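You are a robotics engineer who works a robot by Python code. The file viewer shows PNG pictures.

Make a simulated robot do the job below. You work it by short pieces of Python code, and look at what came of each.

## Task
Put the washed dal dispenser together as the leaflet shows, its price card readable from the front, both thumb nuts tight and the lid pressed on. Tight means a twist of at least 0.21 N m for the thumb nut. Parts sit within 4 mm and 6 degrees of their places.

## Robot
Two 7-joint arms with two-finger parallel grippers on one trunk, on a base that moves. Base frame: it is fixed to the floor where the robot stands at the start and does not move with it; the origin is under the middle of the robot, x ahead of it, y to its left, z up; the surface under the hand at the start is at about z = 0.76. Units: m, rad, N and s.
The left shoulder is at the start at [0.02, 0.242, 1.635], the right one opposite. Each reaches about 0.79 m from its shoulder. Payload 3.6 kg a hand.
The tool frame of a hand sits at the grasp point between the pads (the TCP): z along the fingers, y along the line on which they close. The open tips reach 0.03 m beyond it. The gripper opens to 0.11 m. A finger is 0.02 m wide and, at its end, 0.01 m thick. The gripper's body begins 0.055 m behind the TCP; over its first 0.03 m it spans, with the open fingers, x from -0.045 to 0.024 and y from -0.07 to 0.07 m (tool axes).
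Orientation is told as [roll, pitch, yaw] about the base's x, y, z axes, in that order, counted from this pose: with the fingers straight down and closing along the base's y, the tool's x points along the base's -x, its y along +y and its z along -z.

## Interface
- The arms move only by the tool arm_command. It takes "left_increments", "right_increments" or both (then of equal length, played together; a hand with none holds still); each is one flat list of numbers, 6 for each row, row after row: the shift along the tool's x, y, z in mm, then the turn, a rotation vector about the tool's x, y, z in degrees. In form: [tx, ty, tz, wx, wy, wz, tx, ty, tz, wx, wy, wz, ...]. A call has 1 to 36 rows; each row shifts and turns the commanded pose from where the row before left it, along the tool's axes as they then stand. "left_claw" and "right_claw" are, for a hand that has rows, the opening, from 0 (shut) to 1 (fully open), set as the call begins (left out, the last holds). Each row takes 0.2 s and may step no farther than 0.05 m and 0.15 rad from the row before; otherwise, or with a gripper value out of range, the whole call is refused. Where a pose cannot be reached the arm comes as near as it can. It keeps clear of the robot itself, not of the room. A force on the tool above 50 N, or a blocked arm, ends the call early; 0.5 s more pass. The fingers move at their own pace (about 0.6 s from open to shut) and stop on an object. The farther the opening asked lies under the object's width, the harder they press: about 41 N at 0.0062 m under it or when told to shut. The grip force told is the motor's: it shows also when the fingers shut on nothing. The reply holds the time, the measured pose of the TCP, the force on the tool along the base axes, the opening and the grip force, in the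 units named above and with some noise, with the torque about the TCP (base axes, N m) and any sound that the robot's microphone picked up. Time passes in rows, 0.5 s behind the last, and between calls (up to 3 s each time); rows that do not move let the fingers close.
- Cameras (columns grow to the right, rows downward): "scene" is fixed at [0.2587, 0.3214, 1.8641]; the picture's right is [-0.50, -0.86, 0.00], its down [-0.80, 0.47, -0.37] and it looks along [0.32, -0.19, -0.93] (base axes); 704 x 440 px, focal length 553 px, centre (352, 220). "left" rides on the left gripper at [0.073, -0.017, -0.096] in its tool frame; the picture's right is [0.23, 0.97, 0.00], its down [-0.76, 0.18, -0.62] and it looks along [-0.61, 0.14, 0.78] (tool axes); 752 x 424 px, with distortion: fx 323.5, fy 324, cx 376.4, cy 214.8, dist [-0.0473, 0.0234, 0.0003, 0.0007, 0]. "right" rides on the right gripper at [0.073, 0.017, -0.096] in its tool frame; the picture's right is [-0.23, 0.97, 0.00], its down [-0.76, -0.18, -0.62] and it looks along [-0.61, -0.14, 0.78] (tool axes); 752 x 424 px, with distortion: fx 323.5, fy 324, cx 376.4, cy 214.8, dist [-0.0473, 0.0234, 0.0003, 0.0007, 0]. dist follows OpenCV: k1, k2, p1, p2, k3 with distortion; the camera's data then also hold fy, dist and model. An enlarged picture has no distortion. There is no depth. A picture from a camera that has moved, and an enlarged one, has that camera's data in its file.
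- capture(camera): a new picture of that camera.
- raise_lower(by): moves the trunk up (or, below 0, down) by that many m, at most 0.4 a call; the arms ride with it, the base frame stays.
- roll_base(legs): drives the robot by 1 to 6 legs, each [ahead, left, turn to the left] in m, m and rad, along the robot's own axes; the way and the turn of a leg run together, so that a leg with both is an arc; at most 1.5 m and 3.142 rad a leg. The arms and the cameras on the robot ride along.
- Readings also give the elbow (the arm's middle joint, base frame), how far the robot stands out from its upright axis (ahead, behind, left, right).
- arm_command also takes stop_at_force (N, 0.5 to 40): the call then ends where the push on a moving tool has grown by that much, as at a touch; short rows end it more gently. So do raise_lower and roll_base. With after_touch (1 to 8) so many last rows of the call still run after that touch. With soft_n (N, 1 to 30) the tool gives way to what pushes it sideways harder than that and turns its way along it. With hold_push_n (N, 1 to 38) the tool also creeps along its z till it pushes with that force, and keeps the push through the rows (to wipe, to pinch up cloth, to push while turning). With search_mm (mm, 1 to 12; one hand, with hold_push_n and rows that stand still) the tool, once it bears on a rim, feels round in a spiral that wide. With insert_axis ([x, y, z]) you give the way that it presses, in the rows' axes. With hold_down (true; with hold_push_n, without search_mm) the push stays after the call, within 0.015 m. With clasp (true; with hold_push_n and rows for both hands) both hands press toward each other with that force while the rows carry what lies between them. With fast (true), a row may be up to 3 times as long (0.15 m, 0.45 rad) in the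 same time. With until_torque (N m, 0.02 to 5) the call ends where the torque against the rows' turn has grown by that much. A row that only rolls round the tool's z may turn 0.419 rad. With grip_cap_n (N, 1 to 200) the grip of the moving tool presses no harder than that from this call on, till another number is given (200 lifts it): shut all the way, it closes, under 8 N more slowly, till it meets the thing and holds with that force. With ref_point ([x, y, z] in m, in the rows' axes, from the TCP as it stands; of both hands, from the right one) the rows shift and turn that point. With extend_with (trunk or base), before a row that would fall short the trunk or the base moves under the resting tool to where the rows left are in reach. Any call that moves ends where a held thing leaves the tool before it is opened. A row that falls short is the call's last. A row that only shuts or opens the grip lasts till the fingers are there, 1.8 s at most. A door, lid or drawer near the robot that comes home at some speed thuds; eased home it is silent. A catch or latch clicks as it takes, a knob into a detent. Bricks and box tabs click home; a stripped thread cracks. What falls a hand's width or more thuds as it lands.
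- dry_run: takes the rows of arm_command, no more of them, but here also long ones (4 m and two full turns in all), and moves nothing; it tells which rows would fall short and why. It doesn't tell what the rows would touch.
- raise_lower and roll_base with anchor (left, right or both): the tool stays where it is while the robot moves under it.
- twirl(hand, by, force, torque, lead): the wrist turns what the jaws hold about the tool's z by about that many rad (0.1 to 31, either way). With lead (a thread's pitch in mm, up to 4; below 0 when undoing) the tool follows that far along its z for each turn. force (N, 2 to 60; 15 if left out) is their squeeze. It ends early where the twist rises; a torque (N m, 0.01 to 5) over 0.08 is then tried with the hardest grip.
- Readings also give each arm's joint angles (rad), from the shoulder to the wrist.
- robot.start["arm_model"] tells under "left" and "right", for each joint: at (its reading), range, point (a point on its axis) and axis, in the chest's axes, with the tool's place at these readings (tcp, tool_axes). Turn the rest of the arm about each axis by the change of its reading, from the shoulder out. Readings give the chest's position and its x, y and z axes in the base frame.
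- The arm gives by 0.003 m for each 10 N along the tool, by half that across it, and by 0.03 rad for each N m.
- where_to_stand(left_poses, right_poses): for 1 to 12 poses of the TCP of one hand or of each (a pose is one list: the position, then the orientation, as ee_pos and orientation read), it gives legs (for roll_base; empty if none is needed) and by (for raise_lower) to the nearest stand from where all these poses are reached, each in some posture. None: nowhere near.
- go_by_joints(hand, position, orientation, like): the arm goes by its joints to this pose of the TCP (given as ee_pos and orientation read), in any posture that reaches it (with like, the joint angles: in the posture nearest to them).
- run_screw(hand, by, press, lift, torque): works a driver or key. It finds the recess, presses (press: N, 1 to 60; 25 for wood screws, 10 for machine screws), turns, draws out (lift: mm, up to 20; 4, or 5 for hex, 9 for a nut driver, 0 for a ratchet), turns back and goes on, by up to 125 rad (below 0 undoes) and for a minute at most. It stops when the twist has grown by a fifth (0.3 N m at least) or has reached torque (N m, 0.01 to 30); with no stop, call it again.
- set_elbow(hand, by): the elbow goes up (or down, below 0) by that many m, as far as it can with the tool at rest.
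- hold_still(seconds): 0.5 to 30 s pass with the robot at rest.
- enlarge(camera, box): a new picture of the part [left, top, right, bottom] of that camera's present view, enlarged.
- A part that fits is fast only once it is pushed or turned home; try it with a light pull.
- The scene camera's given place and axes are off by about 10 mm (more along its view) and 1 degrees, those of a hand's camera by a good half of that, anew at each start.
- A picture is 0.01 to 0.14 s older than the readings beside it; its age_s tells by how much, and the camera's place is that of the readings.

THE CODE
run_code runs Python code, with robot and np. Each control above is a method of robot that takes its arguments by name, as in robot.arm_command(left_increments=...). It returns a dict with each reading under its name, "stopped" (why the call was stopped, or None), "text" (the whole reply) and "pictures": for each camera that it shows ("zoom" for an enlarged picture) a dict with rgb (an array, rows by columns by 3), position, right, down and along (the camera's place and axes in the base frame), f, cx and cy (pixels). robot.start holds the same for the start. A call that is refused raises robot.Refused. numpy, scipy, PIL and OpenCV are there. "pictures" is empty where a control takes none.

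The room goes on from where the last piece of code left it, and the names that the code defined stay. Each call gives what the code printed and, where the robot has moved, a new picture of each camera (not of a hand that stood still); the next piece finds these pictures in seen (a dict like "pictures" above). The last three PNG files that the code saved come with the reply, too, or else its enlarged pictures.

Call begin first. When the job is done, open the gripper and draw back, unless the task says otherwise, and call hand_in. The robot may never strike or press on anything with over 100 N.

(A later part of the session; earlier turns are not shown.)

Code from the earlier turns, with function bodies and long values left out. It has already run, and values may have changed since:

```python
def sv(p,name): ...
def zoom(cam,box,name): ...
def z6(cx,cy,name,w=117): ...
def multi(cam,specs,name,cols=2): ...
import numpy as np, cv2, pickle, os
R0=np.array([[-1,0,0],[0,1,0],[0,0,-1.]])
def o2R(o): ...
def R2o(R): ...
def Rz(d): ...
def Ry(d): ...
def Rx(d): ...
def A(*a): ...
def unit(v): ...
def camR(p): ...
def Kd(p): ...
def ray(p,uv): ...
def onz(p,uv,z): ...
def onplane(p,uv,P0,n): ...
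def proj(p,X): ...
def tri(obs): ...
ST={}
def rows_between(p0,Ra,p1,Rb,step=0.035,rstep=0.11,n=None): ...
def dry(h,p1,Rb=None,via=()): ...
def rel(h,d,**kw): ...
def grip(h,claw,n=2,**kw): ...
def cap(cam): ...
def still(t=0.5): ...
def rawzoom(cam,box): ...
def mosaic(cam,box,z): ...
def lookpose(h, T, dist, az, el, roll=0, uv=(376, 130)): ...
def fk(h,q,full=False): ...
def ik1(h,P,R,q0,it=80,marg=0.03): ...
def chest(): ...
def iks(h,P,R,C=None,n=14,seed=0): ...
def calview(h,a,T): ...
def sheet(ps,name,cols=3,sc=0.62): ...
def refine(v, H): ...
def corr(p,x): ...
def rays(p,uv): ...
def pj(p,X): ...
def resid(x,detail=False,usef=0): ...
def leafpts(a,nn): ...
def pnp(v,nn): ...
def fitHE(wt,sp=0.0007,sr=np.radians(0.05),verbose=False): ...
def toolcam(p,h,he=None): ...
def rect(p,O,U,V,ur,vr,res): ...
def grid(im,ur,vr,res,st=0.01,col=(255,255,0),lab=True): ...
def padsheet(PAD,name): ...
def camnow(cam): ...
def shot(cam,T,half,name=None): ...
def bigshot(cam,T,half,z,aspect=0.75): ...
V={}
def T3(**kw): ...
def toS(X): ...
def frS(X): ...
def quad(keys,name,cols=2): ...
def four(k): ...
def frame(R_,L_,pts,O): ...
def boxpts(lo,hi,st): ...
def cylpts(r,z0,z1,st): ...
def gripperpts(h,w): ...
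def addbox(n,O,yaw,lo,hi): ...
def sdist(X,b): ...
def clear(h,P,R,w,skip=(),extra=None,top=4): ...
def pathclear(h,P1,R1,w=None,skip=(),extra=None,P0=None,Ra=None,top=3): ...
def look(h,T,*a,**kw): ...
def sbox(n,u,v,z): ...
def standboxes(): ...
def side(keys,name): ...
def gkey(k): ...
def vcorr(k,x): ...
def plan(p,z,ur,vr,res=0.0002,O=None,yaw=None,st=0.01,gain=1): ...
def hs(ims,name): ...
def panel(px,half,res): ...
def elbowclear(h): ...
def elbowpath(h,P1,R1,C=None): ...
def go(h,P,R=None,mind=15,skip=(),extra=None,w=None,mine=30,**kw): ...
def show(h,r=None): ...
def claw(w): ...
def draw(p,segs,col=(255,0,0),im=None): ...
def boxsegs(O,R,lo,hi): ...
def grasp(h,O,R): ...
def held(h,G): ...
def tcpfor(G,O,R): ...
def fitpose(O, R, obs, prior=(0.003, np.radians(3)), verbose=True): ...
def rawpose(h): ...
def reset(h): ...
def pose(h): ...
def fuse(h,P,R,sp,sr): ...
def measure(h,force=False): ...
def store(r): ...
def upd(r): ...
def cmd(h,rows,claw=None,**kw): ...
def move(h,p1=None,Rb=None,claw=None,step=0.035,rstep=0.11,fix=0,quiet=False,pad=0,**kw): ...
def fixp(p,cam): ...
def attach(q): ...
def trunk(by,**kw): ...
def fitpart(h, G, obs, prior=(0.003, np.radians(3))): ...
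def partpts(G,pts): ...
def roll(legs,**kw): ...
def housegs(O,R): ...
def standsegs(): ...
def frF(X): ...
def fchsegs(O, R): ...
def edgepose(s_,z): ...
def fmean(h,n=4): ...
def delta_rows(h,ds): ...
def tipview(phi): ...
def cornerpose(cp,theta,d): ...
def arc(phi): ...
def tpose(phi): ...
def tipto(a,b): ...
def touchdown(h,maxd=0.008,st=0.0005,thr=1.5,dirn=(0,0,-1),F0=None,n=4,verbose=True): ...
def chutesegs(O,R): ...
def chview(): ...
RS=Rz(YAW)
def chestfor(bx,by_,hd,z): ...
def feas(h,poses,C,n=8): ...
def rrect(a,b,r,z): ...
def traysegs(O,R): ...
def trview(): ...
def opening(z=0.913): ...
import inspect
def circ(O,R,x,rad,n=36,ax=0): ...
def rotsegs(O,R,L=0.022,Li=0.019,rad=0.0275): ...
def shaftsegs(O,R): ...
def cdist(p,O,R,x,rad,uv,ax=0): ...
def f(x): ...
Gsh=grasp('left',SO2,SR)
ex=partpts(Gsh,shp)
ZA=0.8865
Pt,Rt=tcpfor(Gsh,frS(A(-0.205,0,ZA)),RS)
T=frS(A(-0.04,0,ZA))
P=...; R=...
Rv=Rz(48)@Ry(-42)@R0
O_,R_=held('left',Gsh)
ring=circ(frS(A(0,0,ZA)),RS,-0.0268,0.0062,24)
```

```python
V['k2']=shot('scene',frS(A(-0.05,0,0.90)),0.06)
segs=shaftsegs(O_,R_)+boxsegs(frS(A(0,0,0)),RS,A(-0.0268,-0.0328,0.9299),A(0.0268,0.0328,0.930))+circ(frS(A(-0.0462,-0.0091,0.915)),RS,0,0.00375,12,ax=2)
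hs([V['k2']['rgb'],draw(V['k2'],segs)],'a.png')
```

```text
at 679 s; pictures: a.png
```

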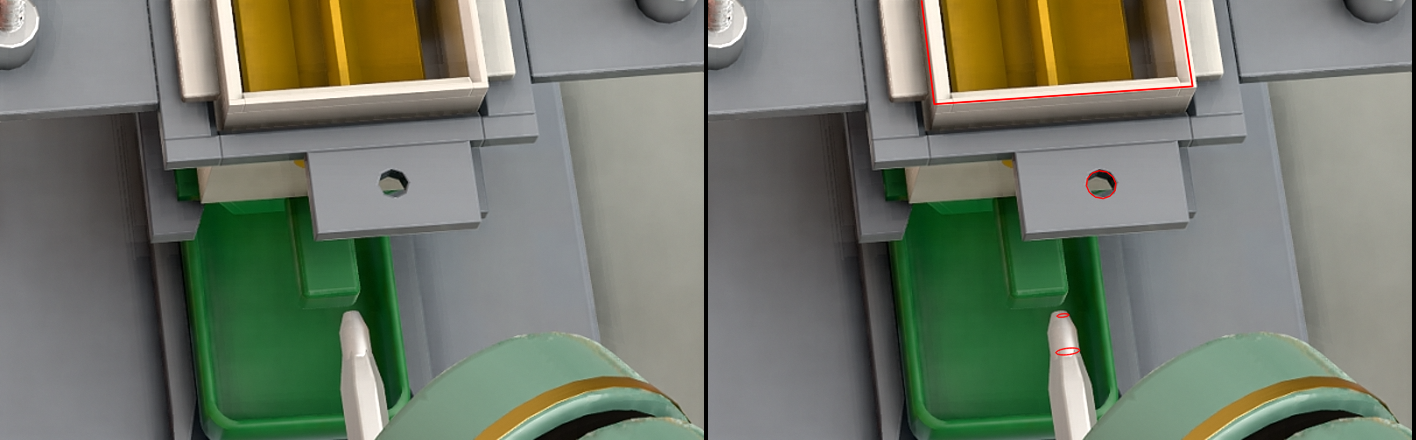

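```python
F0=fmean('left',5); print(F0)
def shto(u,v=-0.0005,z=ZA,thr=4,step=0.003,roll=0):
    Pt,Rt=tcpfor(Gsh,frS(A(u,v,z)),RS@Rx(roll))
    r=move('left',Pt,Rt,step=step,stop_at_force=thr,quiet=True)
    F=fmean('left',4)-F0
    print('origin',(toS(held('left',Gsh)[0])*1000).round(1),'F',(F@RS).round(1),'T',(np.array(ST['left_torque'])@RS).round(2),r['stopped'])
    return r
for u in (-0.17,-0.155,-0.147):
    r=shto(u)
    if r['stopped']: break
V['k3']=shot('right',frS(A(-0.04,0,ZA)),0.05); V['k4']=shot('scene',frS(A(-0.02,0,0.90)),0.06)
hs([V['k3']['rgb'],V['k4']['rgb']],'a.png')
```

```text
[ 0.15  0.19 -0.53]
origin [-169.8   -0.2  886.2] F [-0.  -0.3  0.1] T [-0.01 -0.   -0.01] None
origin [-155.2   -0.4  886.6] F [-0.1 -0.3 -0.4] T [ 0.02  0.   -0.01] None
origin [-147.2   -0.1  886.5] F [ 0.1 -0.3 -0.2] T [-0.01  0.02  0.  ] None
at 688 s; pictures: scene, left, a.png
```

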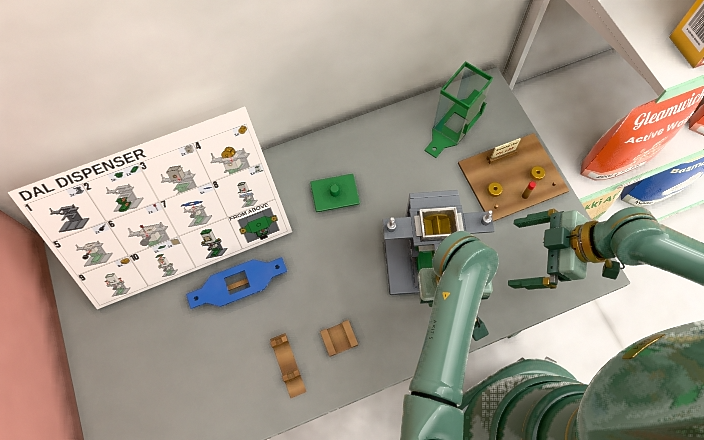

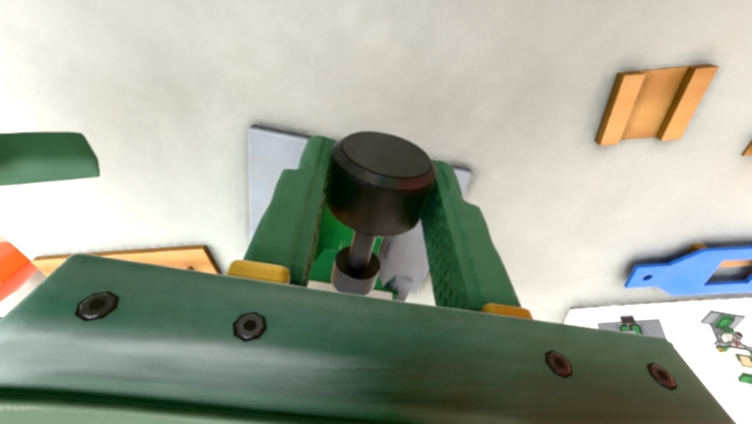

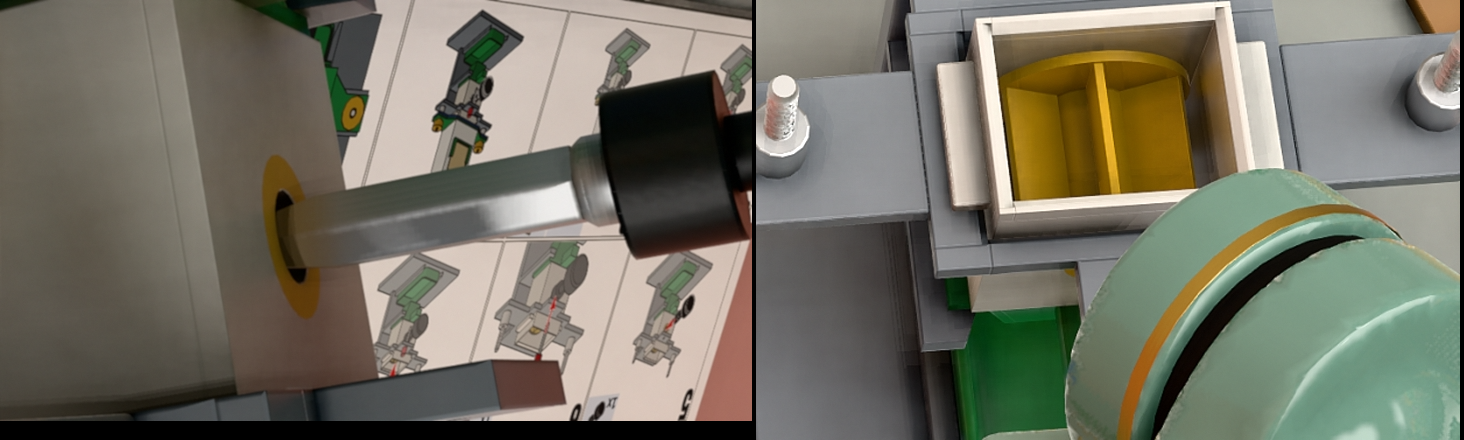

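```python
for u in (-0.138,-0.128,-0.116,-0.108,-0.104):
    r=shto(u,step=0.002)
    if r['stopped']: break
V['k3']=shot('right',frS(A(-0.04,0,ZA)),0.05); V['k4']=shot('scene',frS(A(-0.02,0,0.90)),0.06)
hs([V['k3']['rgb'],V['k4']['rgb']],'a.png')
```

```text
origin [-138.1   -0.6  886.5] F [-0.2  0.  -1.1] T [0.01 0.07 0.  ] None
origin [-128.2   -0.7  886.6] F [-0.1  0.  -0.5] T [-0.    0.07  0.01] None
origin [-116.1   -0.6  886.5] F [-0.3  0.2 -0.5] T [-0.04  0.04  0.01] None
origin [-108.    -0.5  886.6] F [ 0.2 -0.2 -0.8] T [-0.    0.03 -0.01] None
origin [-104.2   -0.5  886.6] F [-0.1 -0.1 -0.7] T [ 0.    0.01 -0.02] None
at 700 s; pictures: scene, left, a.png
```

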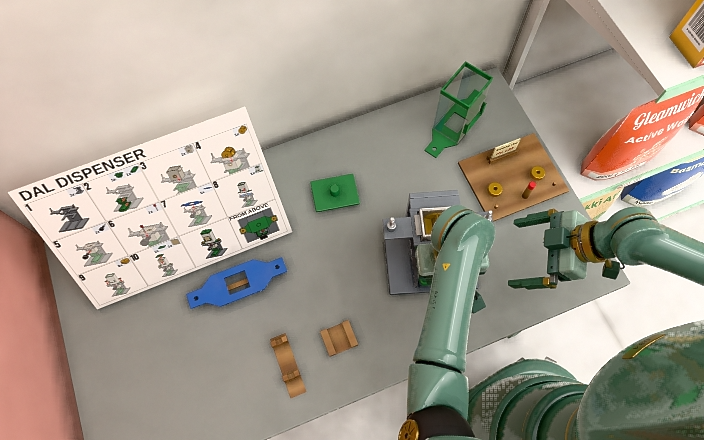

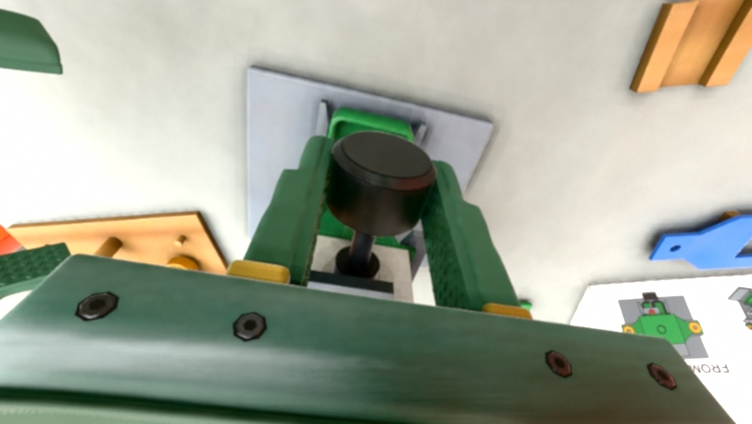

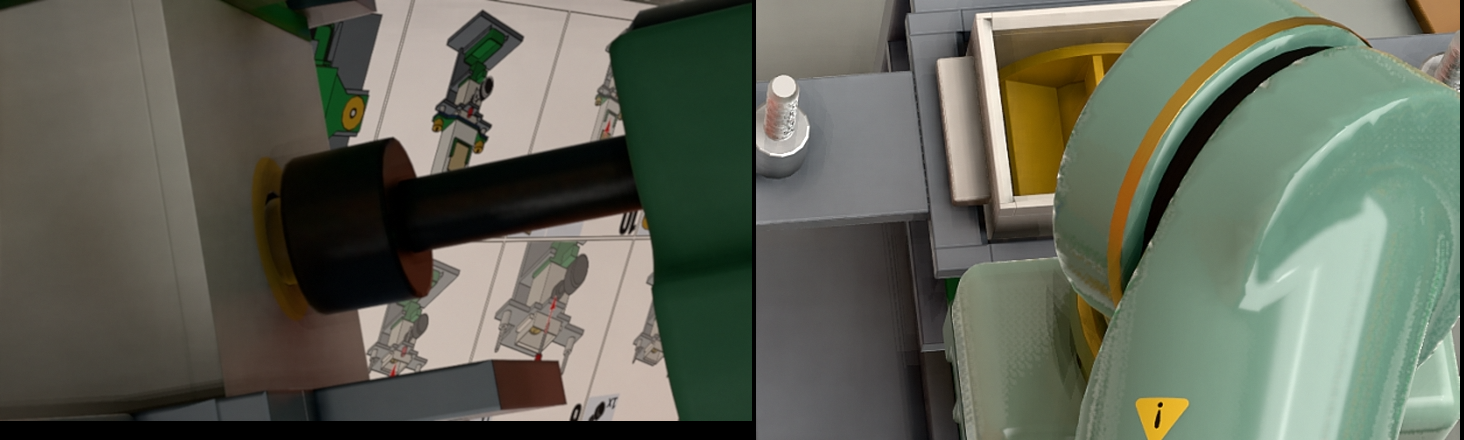

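```python
d,F=touchdown('left',maxd=0.008,st=0.0007,thr=2.5,dirn=RS[:,0],F0=F0)
print((toS(held('left',Gsh)[0])*1000).round(1))
V['k3']=shot('right',frS(A(-0.04,0,ZA)),0.05); V['k4']=shot('scene',frS(A(-0.02,0,0.90)),0.06)
hs([V['k3']['rgb'],V['k4']['rgb']],'a.png')
```

```text
0.7:[-0.3 -0.  -0.9] 1.4:[-0.2  0.3 -1.2] 2.1:[-0.6  0.3 -1.1] 2.8:[-0.3 -0.1 -1.2] 3.5:[-0.2  0.  -1.2] 4.2:[-1.1  0.6 -1.8] 4.9:[-3.4  2.1 -1.1]
left p [0.4322 0.0534 0.9056] S [-83.2  -1.  905.6] o [  0.17  -0.06 -26.59] F [-1.8, 3.6, -2.1] T [0.12, 0.06, 0.07] w 0.0386 gf 32.1 stop None
[-99.4  -1.  886.9]
at 707 s; pictures: scene, left, a.png
```

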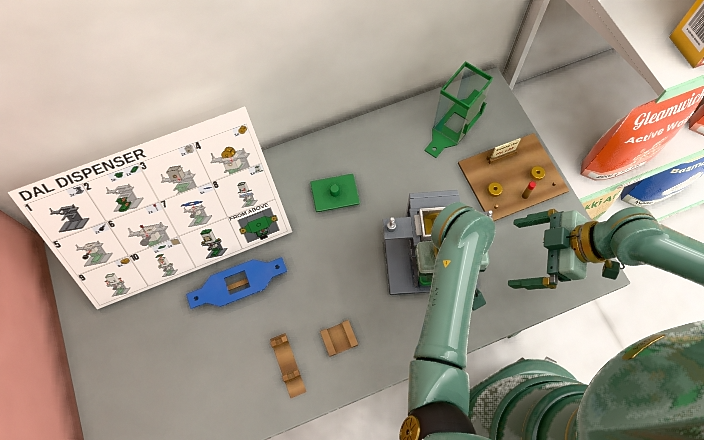

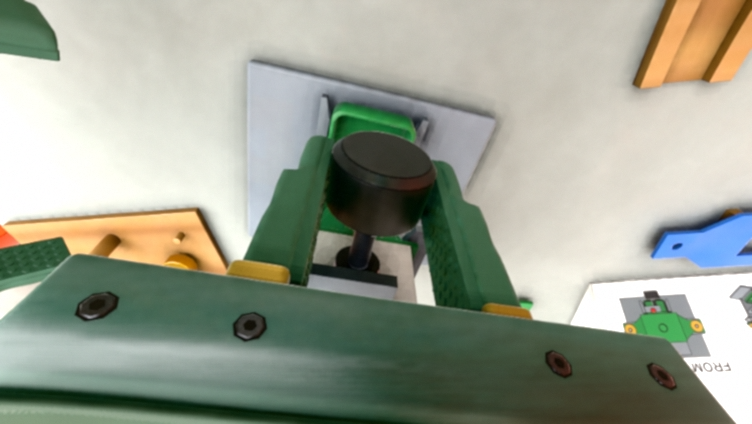

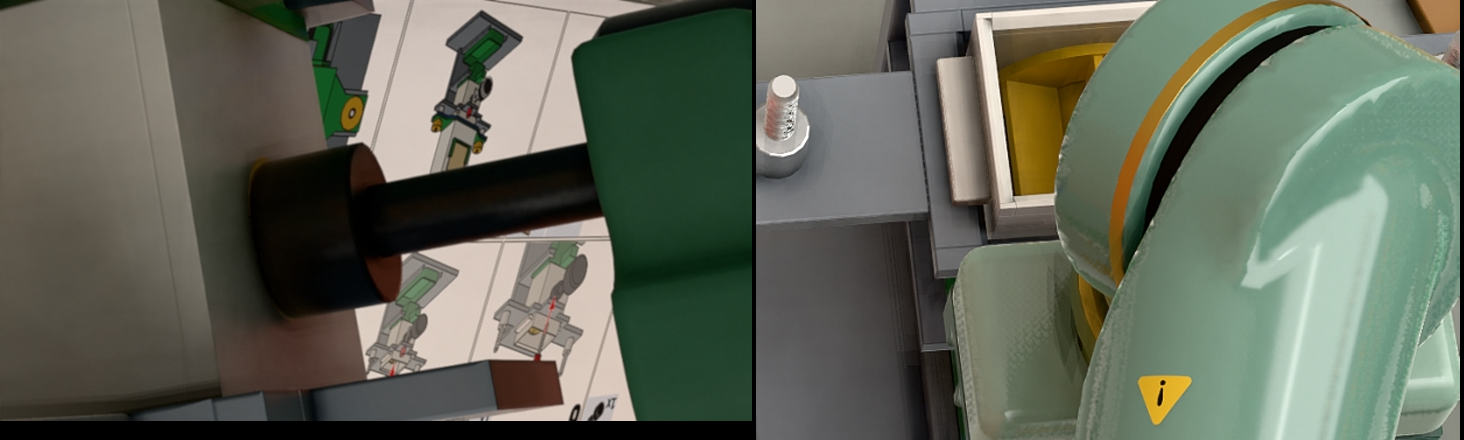

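```python
r=cmd('left',delta_rows('left',[-RS[:,0]*0.0005])+[[0]*6]*2)
r=grip('left',claw(0.06),4)
P,R=pose('left')
r=move('left',P+A(0,0,0.07)-RS[:,0]*0.01,R,step=0.008,stop_at_force=3)
V['k5']=shot('right',frS(A(-0.05,0,ZA)),0.06)
V['k6']=shot('left',frS(A(-0.06,0,0.9)),0.07)
SHO=frS(A(-0.1,0,ZA))
hs([draw(V['k5'],shaftsegs(SHO,RS)),draw(V['k6'],shaftsegs(SHO,RS))],'a.png')
sbox('s_knob',(-100,-72),(-20,20),(865,907)); sbox('s_neck',(-72,-26),(-11,11),(875,898))
```

```text
left p [0.4319 0.0535 0.9056] S [-83.6  -0.9 905.6] o [ -0.23  -0.11 -26.81] F [-0.1, 0.3, 0.1] T [0.02, 0.02, 0.01] w 0.0597 gf 0.1 stop None
   > left_mean force: [-0.49, 0.51, 0.09]
left p [0.4227 0.0584 0.9754] S [-93.9  -0.7 975.4] o [ -0.29  -0.11 -26.76] F [0.2, 0.7, 0.7] T [0.02, 0.0, 0.01] w 0.0597 gf 0.1 stop None
at 713 s; pictures: scene, left, a.png
```

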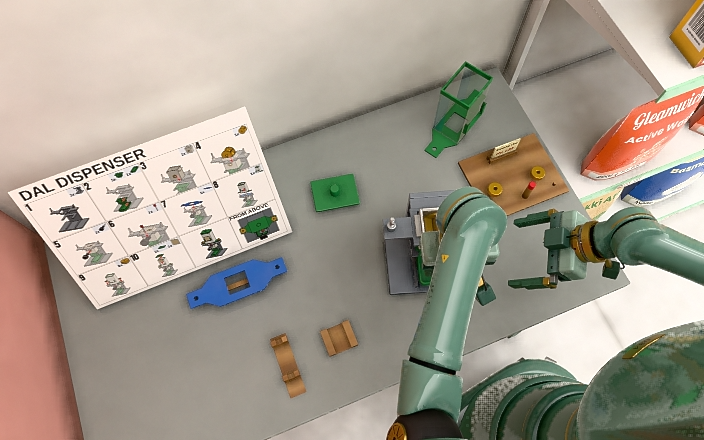

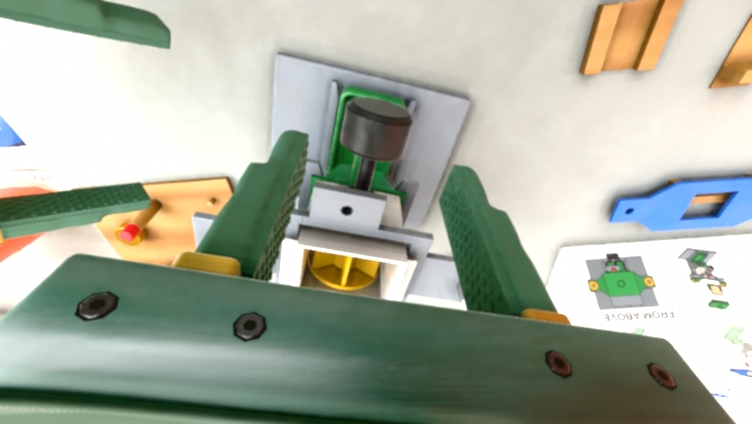

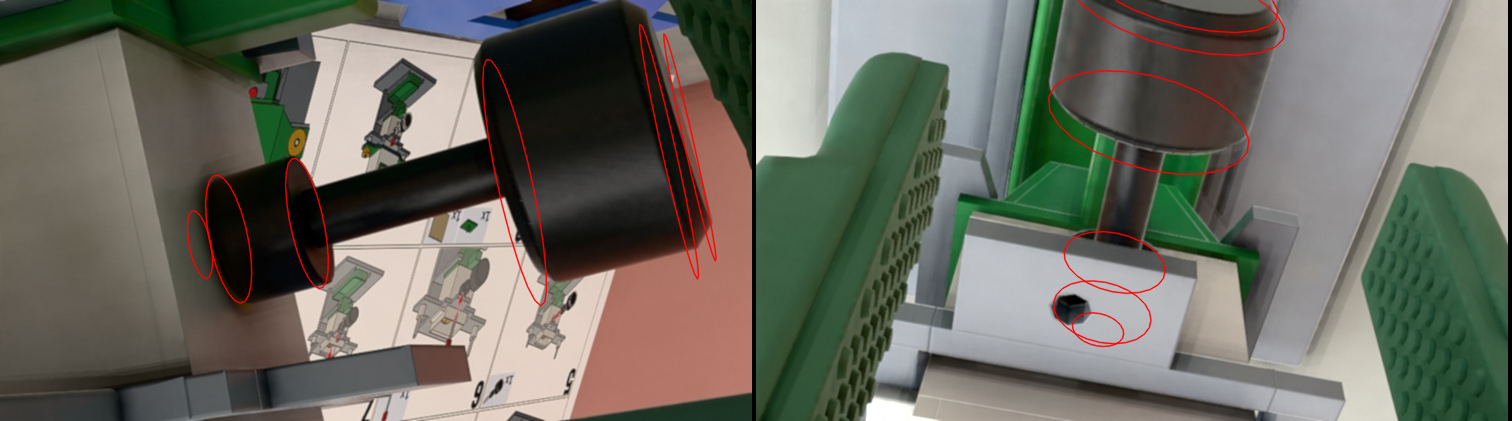

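```python
r=go('left',A(0.42,0.20,1.0),Rz(-20)@R0,claw=1.0)
V['k7']=shot('scene',frS(A(-0.035,0,0.90)),0.11)
V['k8']=shot('right',frS(A(-0.02,0,ZA)),0.08)
hb=boxsegs(frS(A(0,0,0)),RS,A(-0.0268,-0.0328,0.855),A(0.0268,0.0328,0.930))
hs([draw(V['k7'],hb+shaftsegs(SHO,RS)),draw(V['k8'],hb)],'a.png')
```

```text
left p [0.42   0.2011 1.0006] S [-161.   125.2 1000.6] o [  0.     0.   -20.17] F [-0.5, -0.3, 0.3] T [0.0, 0.04, 0.01] w 0.1103 gf 0.0 stop None
at 714 s; pictures: scene, left, a.png
```

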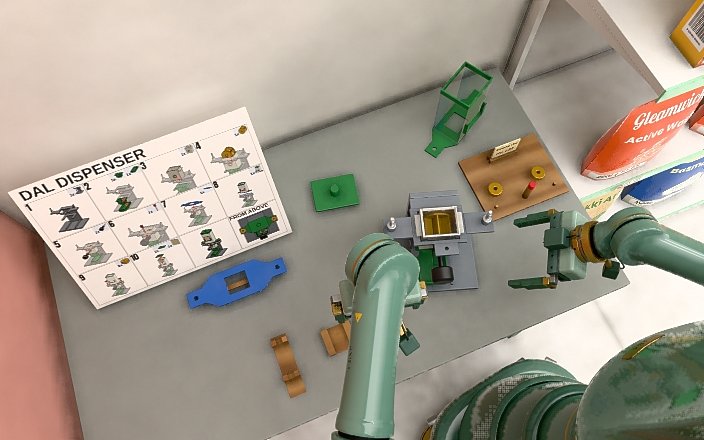

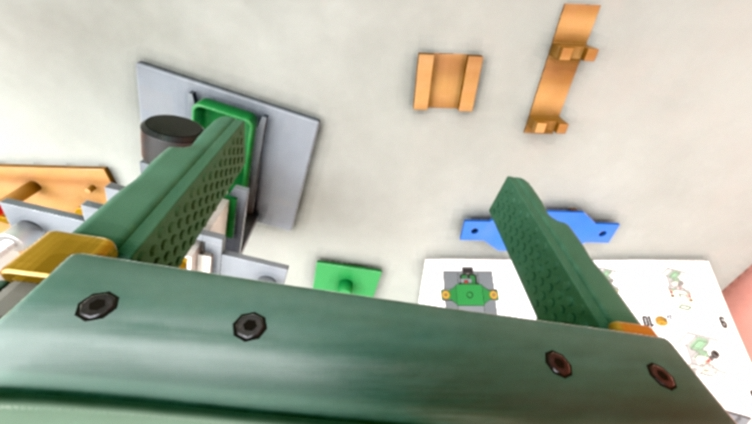

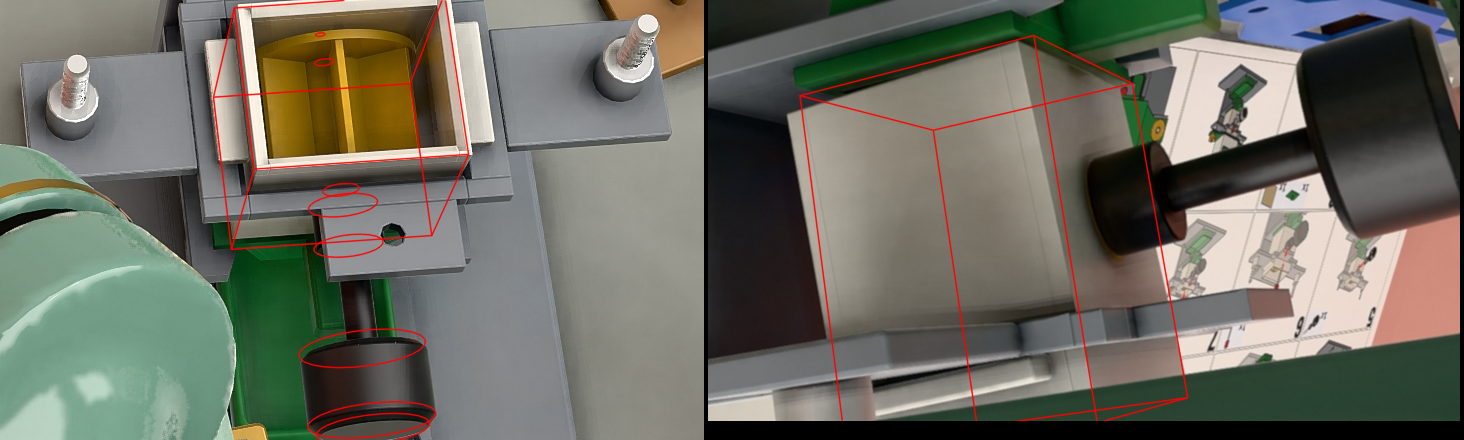

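```python
PIN=A(0.506,-0.2275,0.8238)
Rp=Rz(-10)@R0
r=go('right',A(0.40,-0.17,0.93),Rz(20)@Ry(-15)@R0)
V['p1']=shot('right',PIN+A(0,0,-0.015),0.07)
r=go('right',A(0.47,-0.215,0.90),Rp)
V['p2']=shot('right',PIN+A(0,0,-0.015),0.05)
V['b2']=bigshot('right',A(0.55,-0.23,0.78),0.10,3)
hs([V['p1']['rgb'],V['p2']['rgb']],'a.png'); sv(V['b2'],'b.png')
print(ST['right_elbow'],elbowclear('right'))
print(dry('right',A(0.506,-0.2275,0.845),Rp))
```

```text
right p [ 0.3989 -0.1708  0.9291] S [ -11.3 -215.8  929.1] o [  0.   -15.07  19.94] F [-0.8, 0.7, 0.0] T [-0.01, 0.05, -0.03] w 0.1098 gf 0.2 stop None
right p [ 0.4702 -0.2145  0.9003] S [  72.  -222.5  900.3] o [  0.4    0.29 -10.2 ] F [-0.2, -0.6, 0.2] T [0.0, 0.01, 0.02] w 0.1098 gf 0.1 stop None
[0.1806, -0.2497, 1.1109] (108, 'shelf')
every row is in reach
at 717 s; pictures: scene, right, a.png, b.png
```

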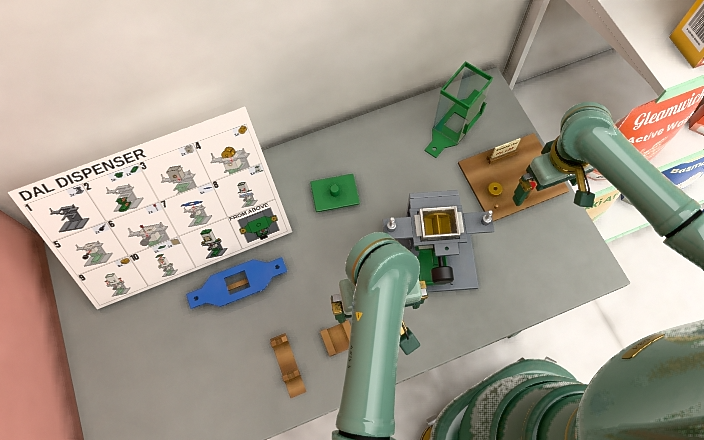

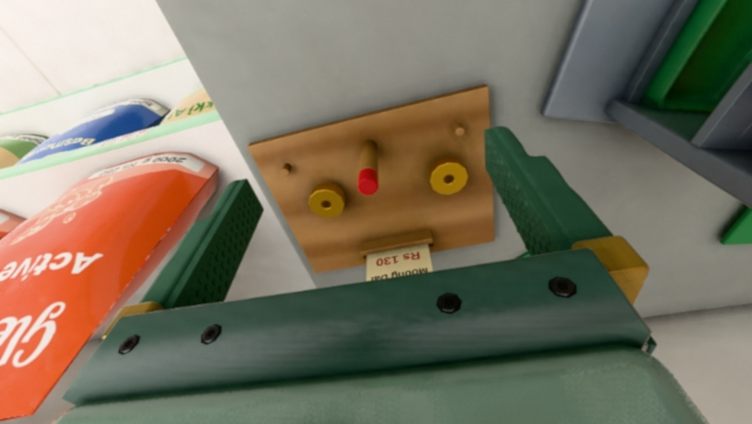

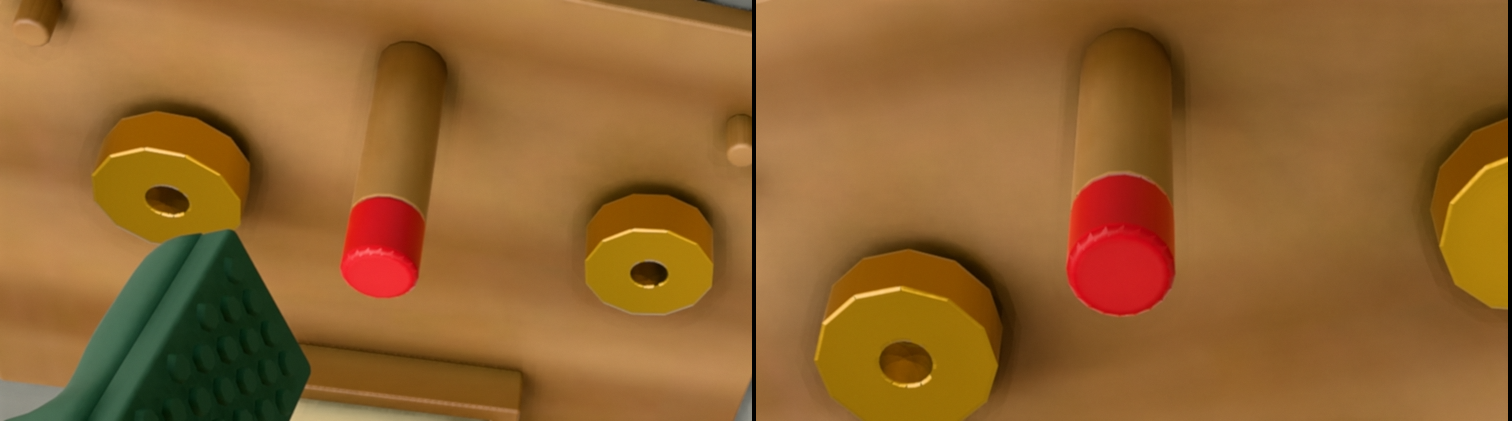

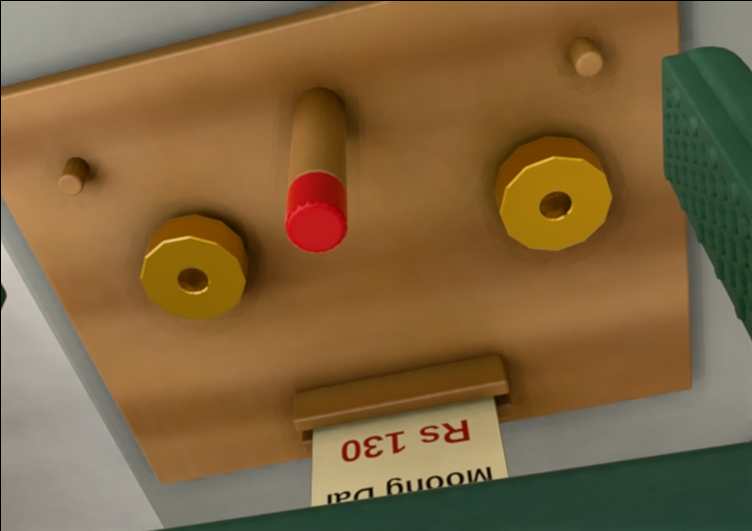

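```python
print(T3(p1=(380,273),p2=(364,272),b2=(316,227)))
print(T3(p1=(167,200),b2=(193,279),p2=(149,364)))
print(T3(p1=(649,273),b2=(556,204)))
PIN=T3(p1=(380,273),p2=(364,272),b2=(316,227))[0]
I3=np.eye(3)
def pinsegs(O,R,L=0.052): return circ(O,R,0,0.0062,24,ax=2)+circ(O,R,-0.0015,0.007,24,ax=2)+circ(O,R,-0.014,0.007,24,ax=2)+circ(O,R,-L,0.003,12,ax=2)
hs([draw(V[k],pinsegs(PIN,I3)) for k in ['p1','p2']],'a.png')
```

```text
(array([ 0.5028, -0.2266,  0.8276]), array([0.9 , 0.5 , 0.41]))
(array([ 0.5296, -0.2767,  0.7867]), array([0.69, 0.17, 0.57]))
(array([ 0.5453, -0.1767,  0.7866]), array([0.65, 0.65]))
at 717 s; pictures: a.png
```

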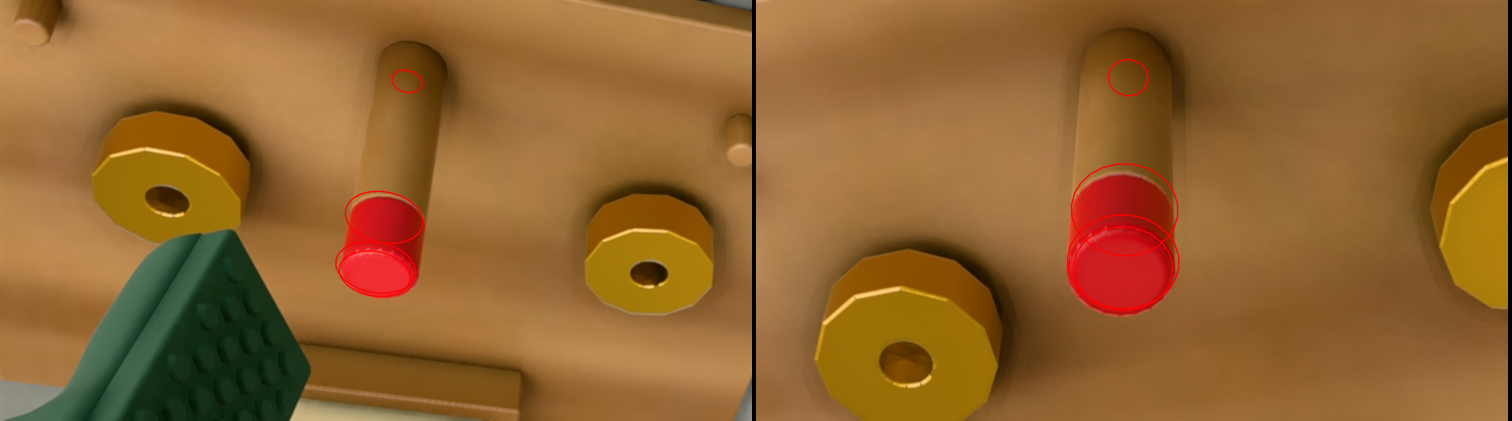

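```python
r=go('right',A(0.545,-0.225,0.90),Rp); still(0.5)
V['p3']=shot('right',PIN,0.05)
V['b3']=bigshot('right',A(0.55,-0.23,0.78),0.10,3)
sv(V['p3'],'a.png'); sv(V['b3'],'b.png')
```

```text
right p [ 0.5448 -0.2254  0.9005] S [ 143.5 -198.4  900.5] o [  0.    -0.11 -10.08] F [-0.2, 0.2, -0.2] T [0.02, 0.0, 0.03] w 0.1098 gf 0.0 stop None
at 719 s; pictures: scene, right, a.png, b.png
```

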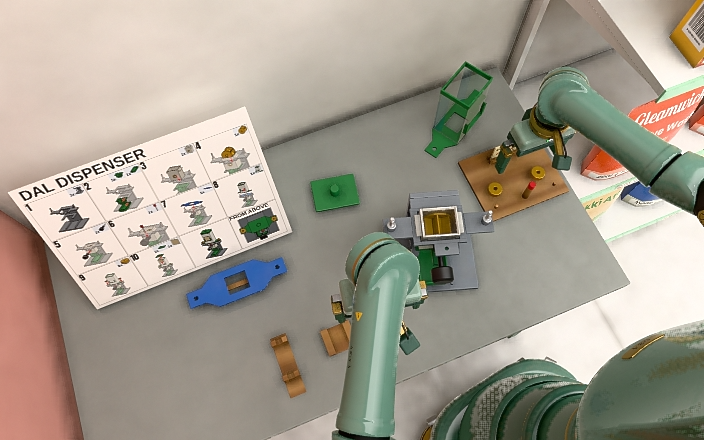

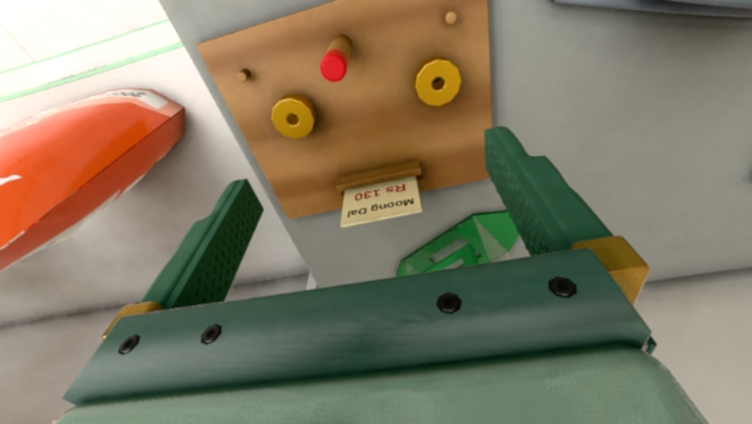

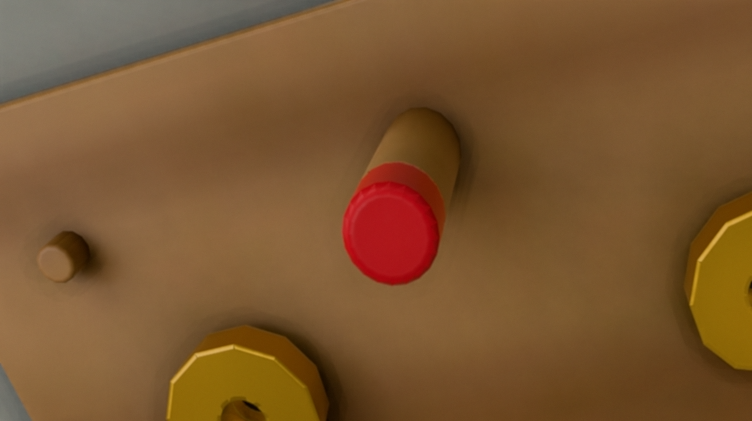

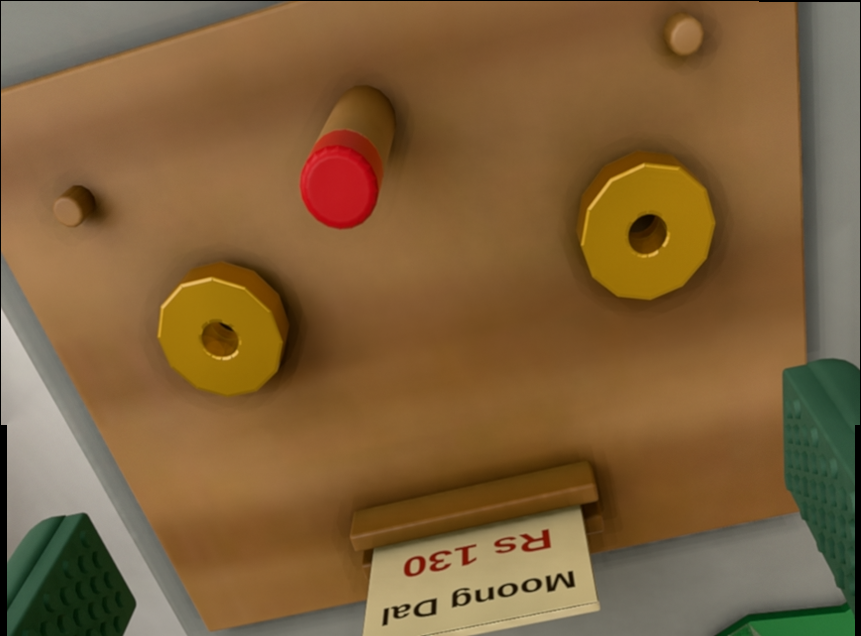

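```python
print(T3(p1=(380,273),p2=(364,272),p3=(390,236)))
print(T3(p2=(364,272),p3=(390,236)))
print(T3(p1=(167,200),b2=(193,279),b3=(221,339)))
print(T3(p1=(649,273),b2=(556,204),b3=(648,234)))
print(T3(b2=(193,279),b3=(221,339)),T3(b2=(556,204),b3=(648,234)))
```

```text
(array([ 0.5055, -0.2271,  0.8247]), array([0.85, 1.03, 0.4 ]))
(array([ 0.5063, -0.2281,  0.8221]), array([0.45, 0.45]))
(array([ 0.5319, -0.2776,  0.7838]), array([0.47, 0.91, 0.46]))
(array([ 0.5482, -0.1766,  0.7836]), array([0.72, 0.95, 0.35]))
(array([ 0.5331, -0.2791,  0.7807]), array([0.48, 0.48])) (array([ 0.5494, -0.1768,  0.7808]), array([0.48, 0.48]))
at 719 s; pictures: none, as the robot has not moved
```

```python
PIN=A(0.5058,-0.2275,0.8238)
NUTR=A(0.5325,-0.2783,0.783); NUTL=A(0.5486,-0.1767,0.783)
r=move('right',A(PIN[0],PIN[1],0.875),Rp,claw=claw(0.028),fix=1)
r=move('right',A(PIN[0],PIN[1],0.8438),Rp,step=0.005,stop_at_force=3)
V['p4']=shot('right',PIN+A(0,0,-0.005),0.035)
hs([V['p4']['rgb'],draw(V['p4'],pinsegs(PIN,I3))],'a.png')
```

```text
right p [ 0.5058 -0.2277  0.8751] S [ 109.8 -218.1  875.1] o [-0.29 -0.29 -9.8 ] F [-0.5, -0.6, -0.3] T [-0.04, -0.04, 0.04] w 0.0283 gf 0.0 stop None
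right p [ 0.5058 -0.2274  0.8435] S [ 109.7 -217.9  843.5] o [-0.4  -0.29 -9.74] F [-0.4, -0.3, 0.2] T [-0.01, -0.01, 0.0] w 0.0283 gf 0.0 stop None
at 722 s; pictures: scene, right, a.png
```

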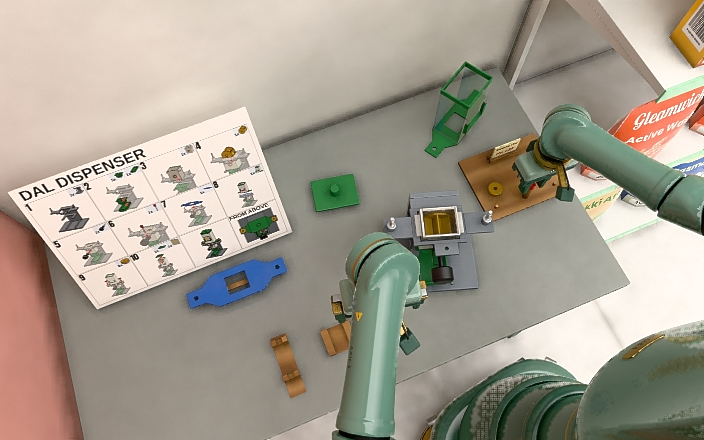

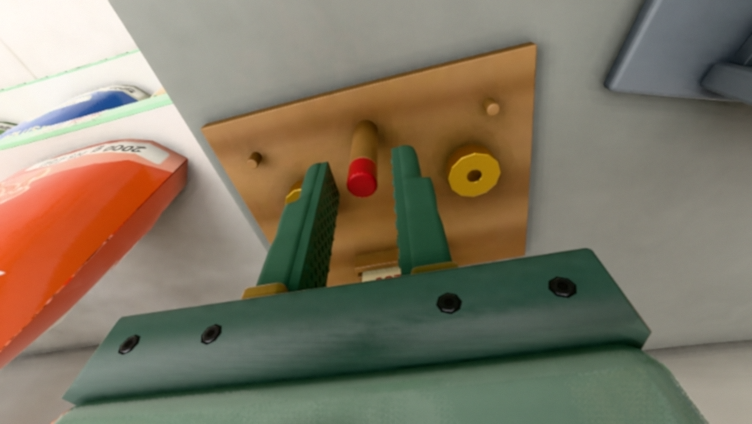

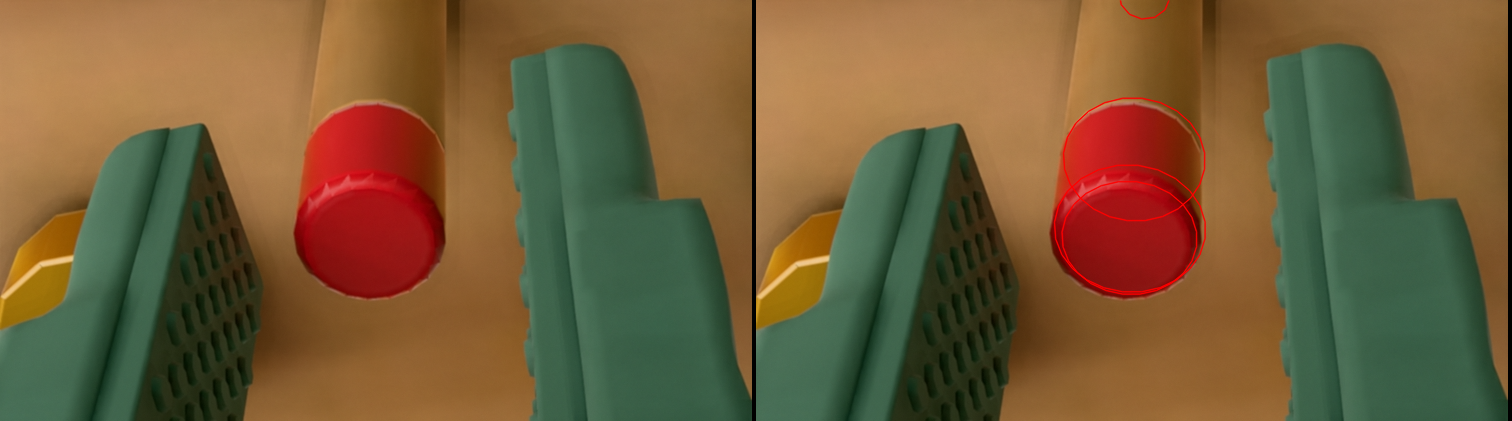

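```python
F0r=fmean('right',4)
r=grip('right',claw(0.0082),5)
P,R=pose('right')
Gpin=grasp('right',A(P[0],P[1],0.8238),Rz(-10))
print(np.array(r['right_mean force'])-F0r)
if r['right_grasp_force']>15:
    r=move('right',P+A(0,0,0.055),R,step=0.003,stop_at_force=5)
O_,R_=held('right',Gpin)
V['p5']=shot('right',O_+A(0,0,-0.022),0.045)
hs([V['p5']['rgb'],draw(V['p5'],pinsegs(O_,R_))],'a.png')
```

```text
right p [ 0.506  -0.2273  0.8435] S [ 109.8 -217.7  843.5] o [-0.34 -0.11 -9.8 ] F [0.5, -0.7, -0.3] T [-0.04, 0.02, -0.01] w 0.0128 gf 24.1 stop None
   > right_mean force: [-0.17, -0.27, -0.16]
[ 0.   -0.36  0.09]
right p [ 0.5058 -0.2273  0.8984] S [ 109.6 -217.8  898.4] o [-0.34 -0.11 -9.8 ] F [0.7, -0.2, 0.1] T [0.02, -0.01, 0.05] w 0.0128 gf 24.2 stop None
at 728 s; pictures: scene, right, a.png
```

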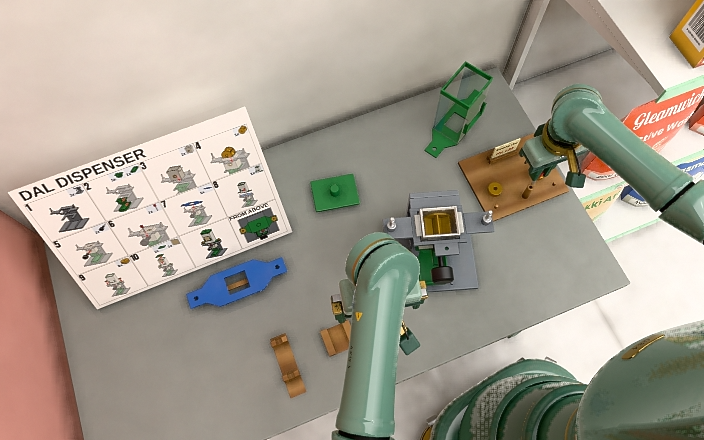

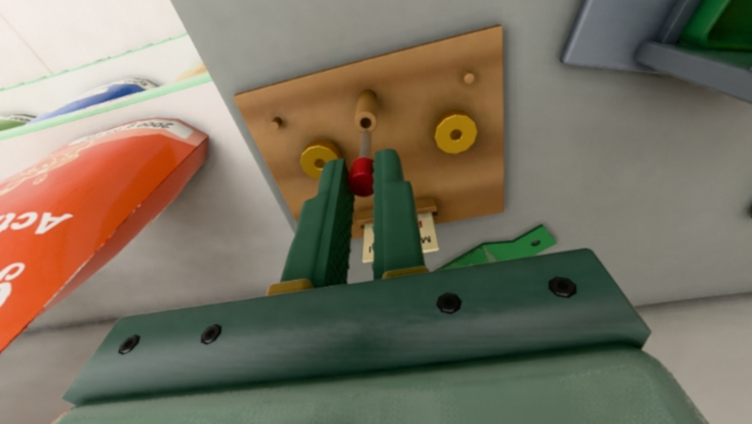

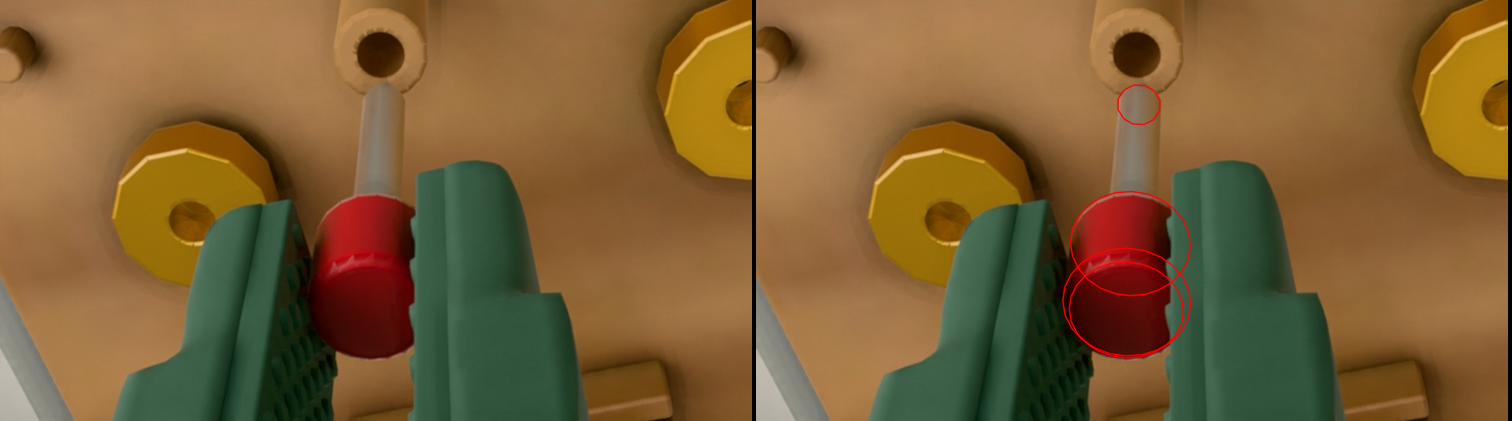

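```python
r=go('left',A(0.42,0.33,1.0),Rz(-10)@R0)
exp=partpts(Gpin,boxpts(A(-0.003,-0.003,-0.058),A(0.003,0.003,0),0.008))
r=move('right',A(0.49,-0.22,0.94),Rp,step=0.015)
Pt,Rt=tcpfor(Gpin,frS(A(-0.07,-0.15,0.99)),RS)
r=go('right',Pt,Rt,extra=exp,step=0.02,mind=10)
Pt,Rt=tcpfor(Gpin,frS(A(-0.0462,-0.0091,0.99)),RS)
r=go('right',Pt,Rt,extra=exp,step=0.02,mind=8)
Pt,Rt=tcpfor(Gpin,frS(A(-0.0462,-0.0091,0.977)),RS)
r=move('right',Pt,Rt,step=0.005,fix=1)
O_,R_=held('right',Gpin)
hole=circ(frS(A(-0.0462,-0.0091,0.915)),RS,0,0.00375,12,ax=2)
V['p6']=shot('right',O_+A(0,0,-0.045),0.04); V['p7']=shot('scene',O_+A(0,0,-0.05),0.04)
hs([draw(V[k],pinsegs(O_,R_)+hole) for k in ['p6','p7']],'a.png')
print(ST['right_elbow'])
```

```text
left p [0.4198 0.3293 0.9994] S [-219.3  239.4  999.4] o [  0.23  -0.23 -10.2 ] F [0.0, 0.1, 0.2] T [-0.02, 0.01, -0.03] w 0.1103 gf 0.0 stop None
right p [ 0.4901 -0.2201  0.9401] S [  92.3 -218.4  940.1] o [-0.11  0.17 -9.91] F [-0.2, 0.3, -0.3] T [-0.01, 0.03, -0.02] w 0.0128 gf 23.9 stop None
right p [ 0.3759 -0.0855  1.01  ] S [ -70.4 -150.2 1010. ] o [  0.06  -0.29 -26.93] F [0.3, 0.9, -0.6] T [0.02, 0.01, -0.01] w 0.0128 gf 24.0 stop None
right p [0.4617 0.03   1.0101] S [ -46.3   -8.4 1010.1] o [  0.06  -0.17 -26.93] F [0.9, 1.0, 0.2] T [-0.04, 0.01, 0.0] w 0.0128 gf 24.4 stop None
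right p [0.4611 0.0293 0.9964] S [-46.5  -9.3 996.4] o [  0.06  -0.17 -26.93] F [-0.8, 0.1, -0.9] T [-0.03, 0.02, -0.01] w 0.0128 gf 24.2 stop None
[0.2954, -0.2105, 1.2009]
at 738 s; pictures: scene, right, left, a.png
```

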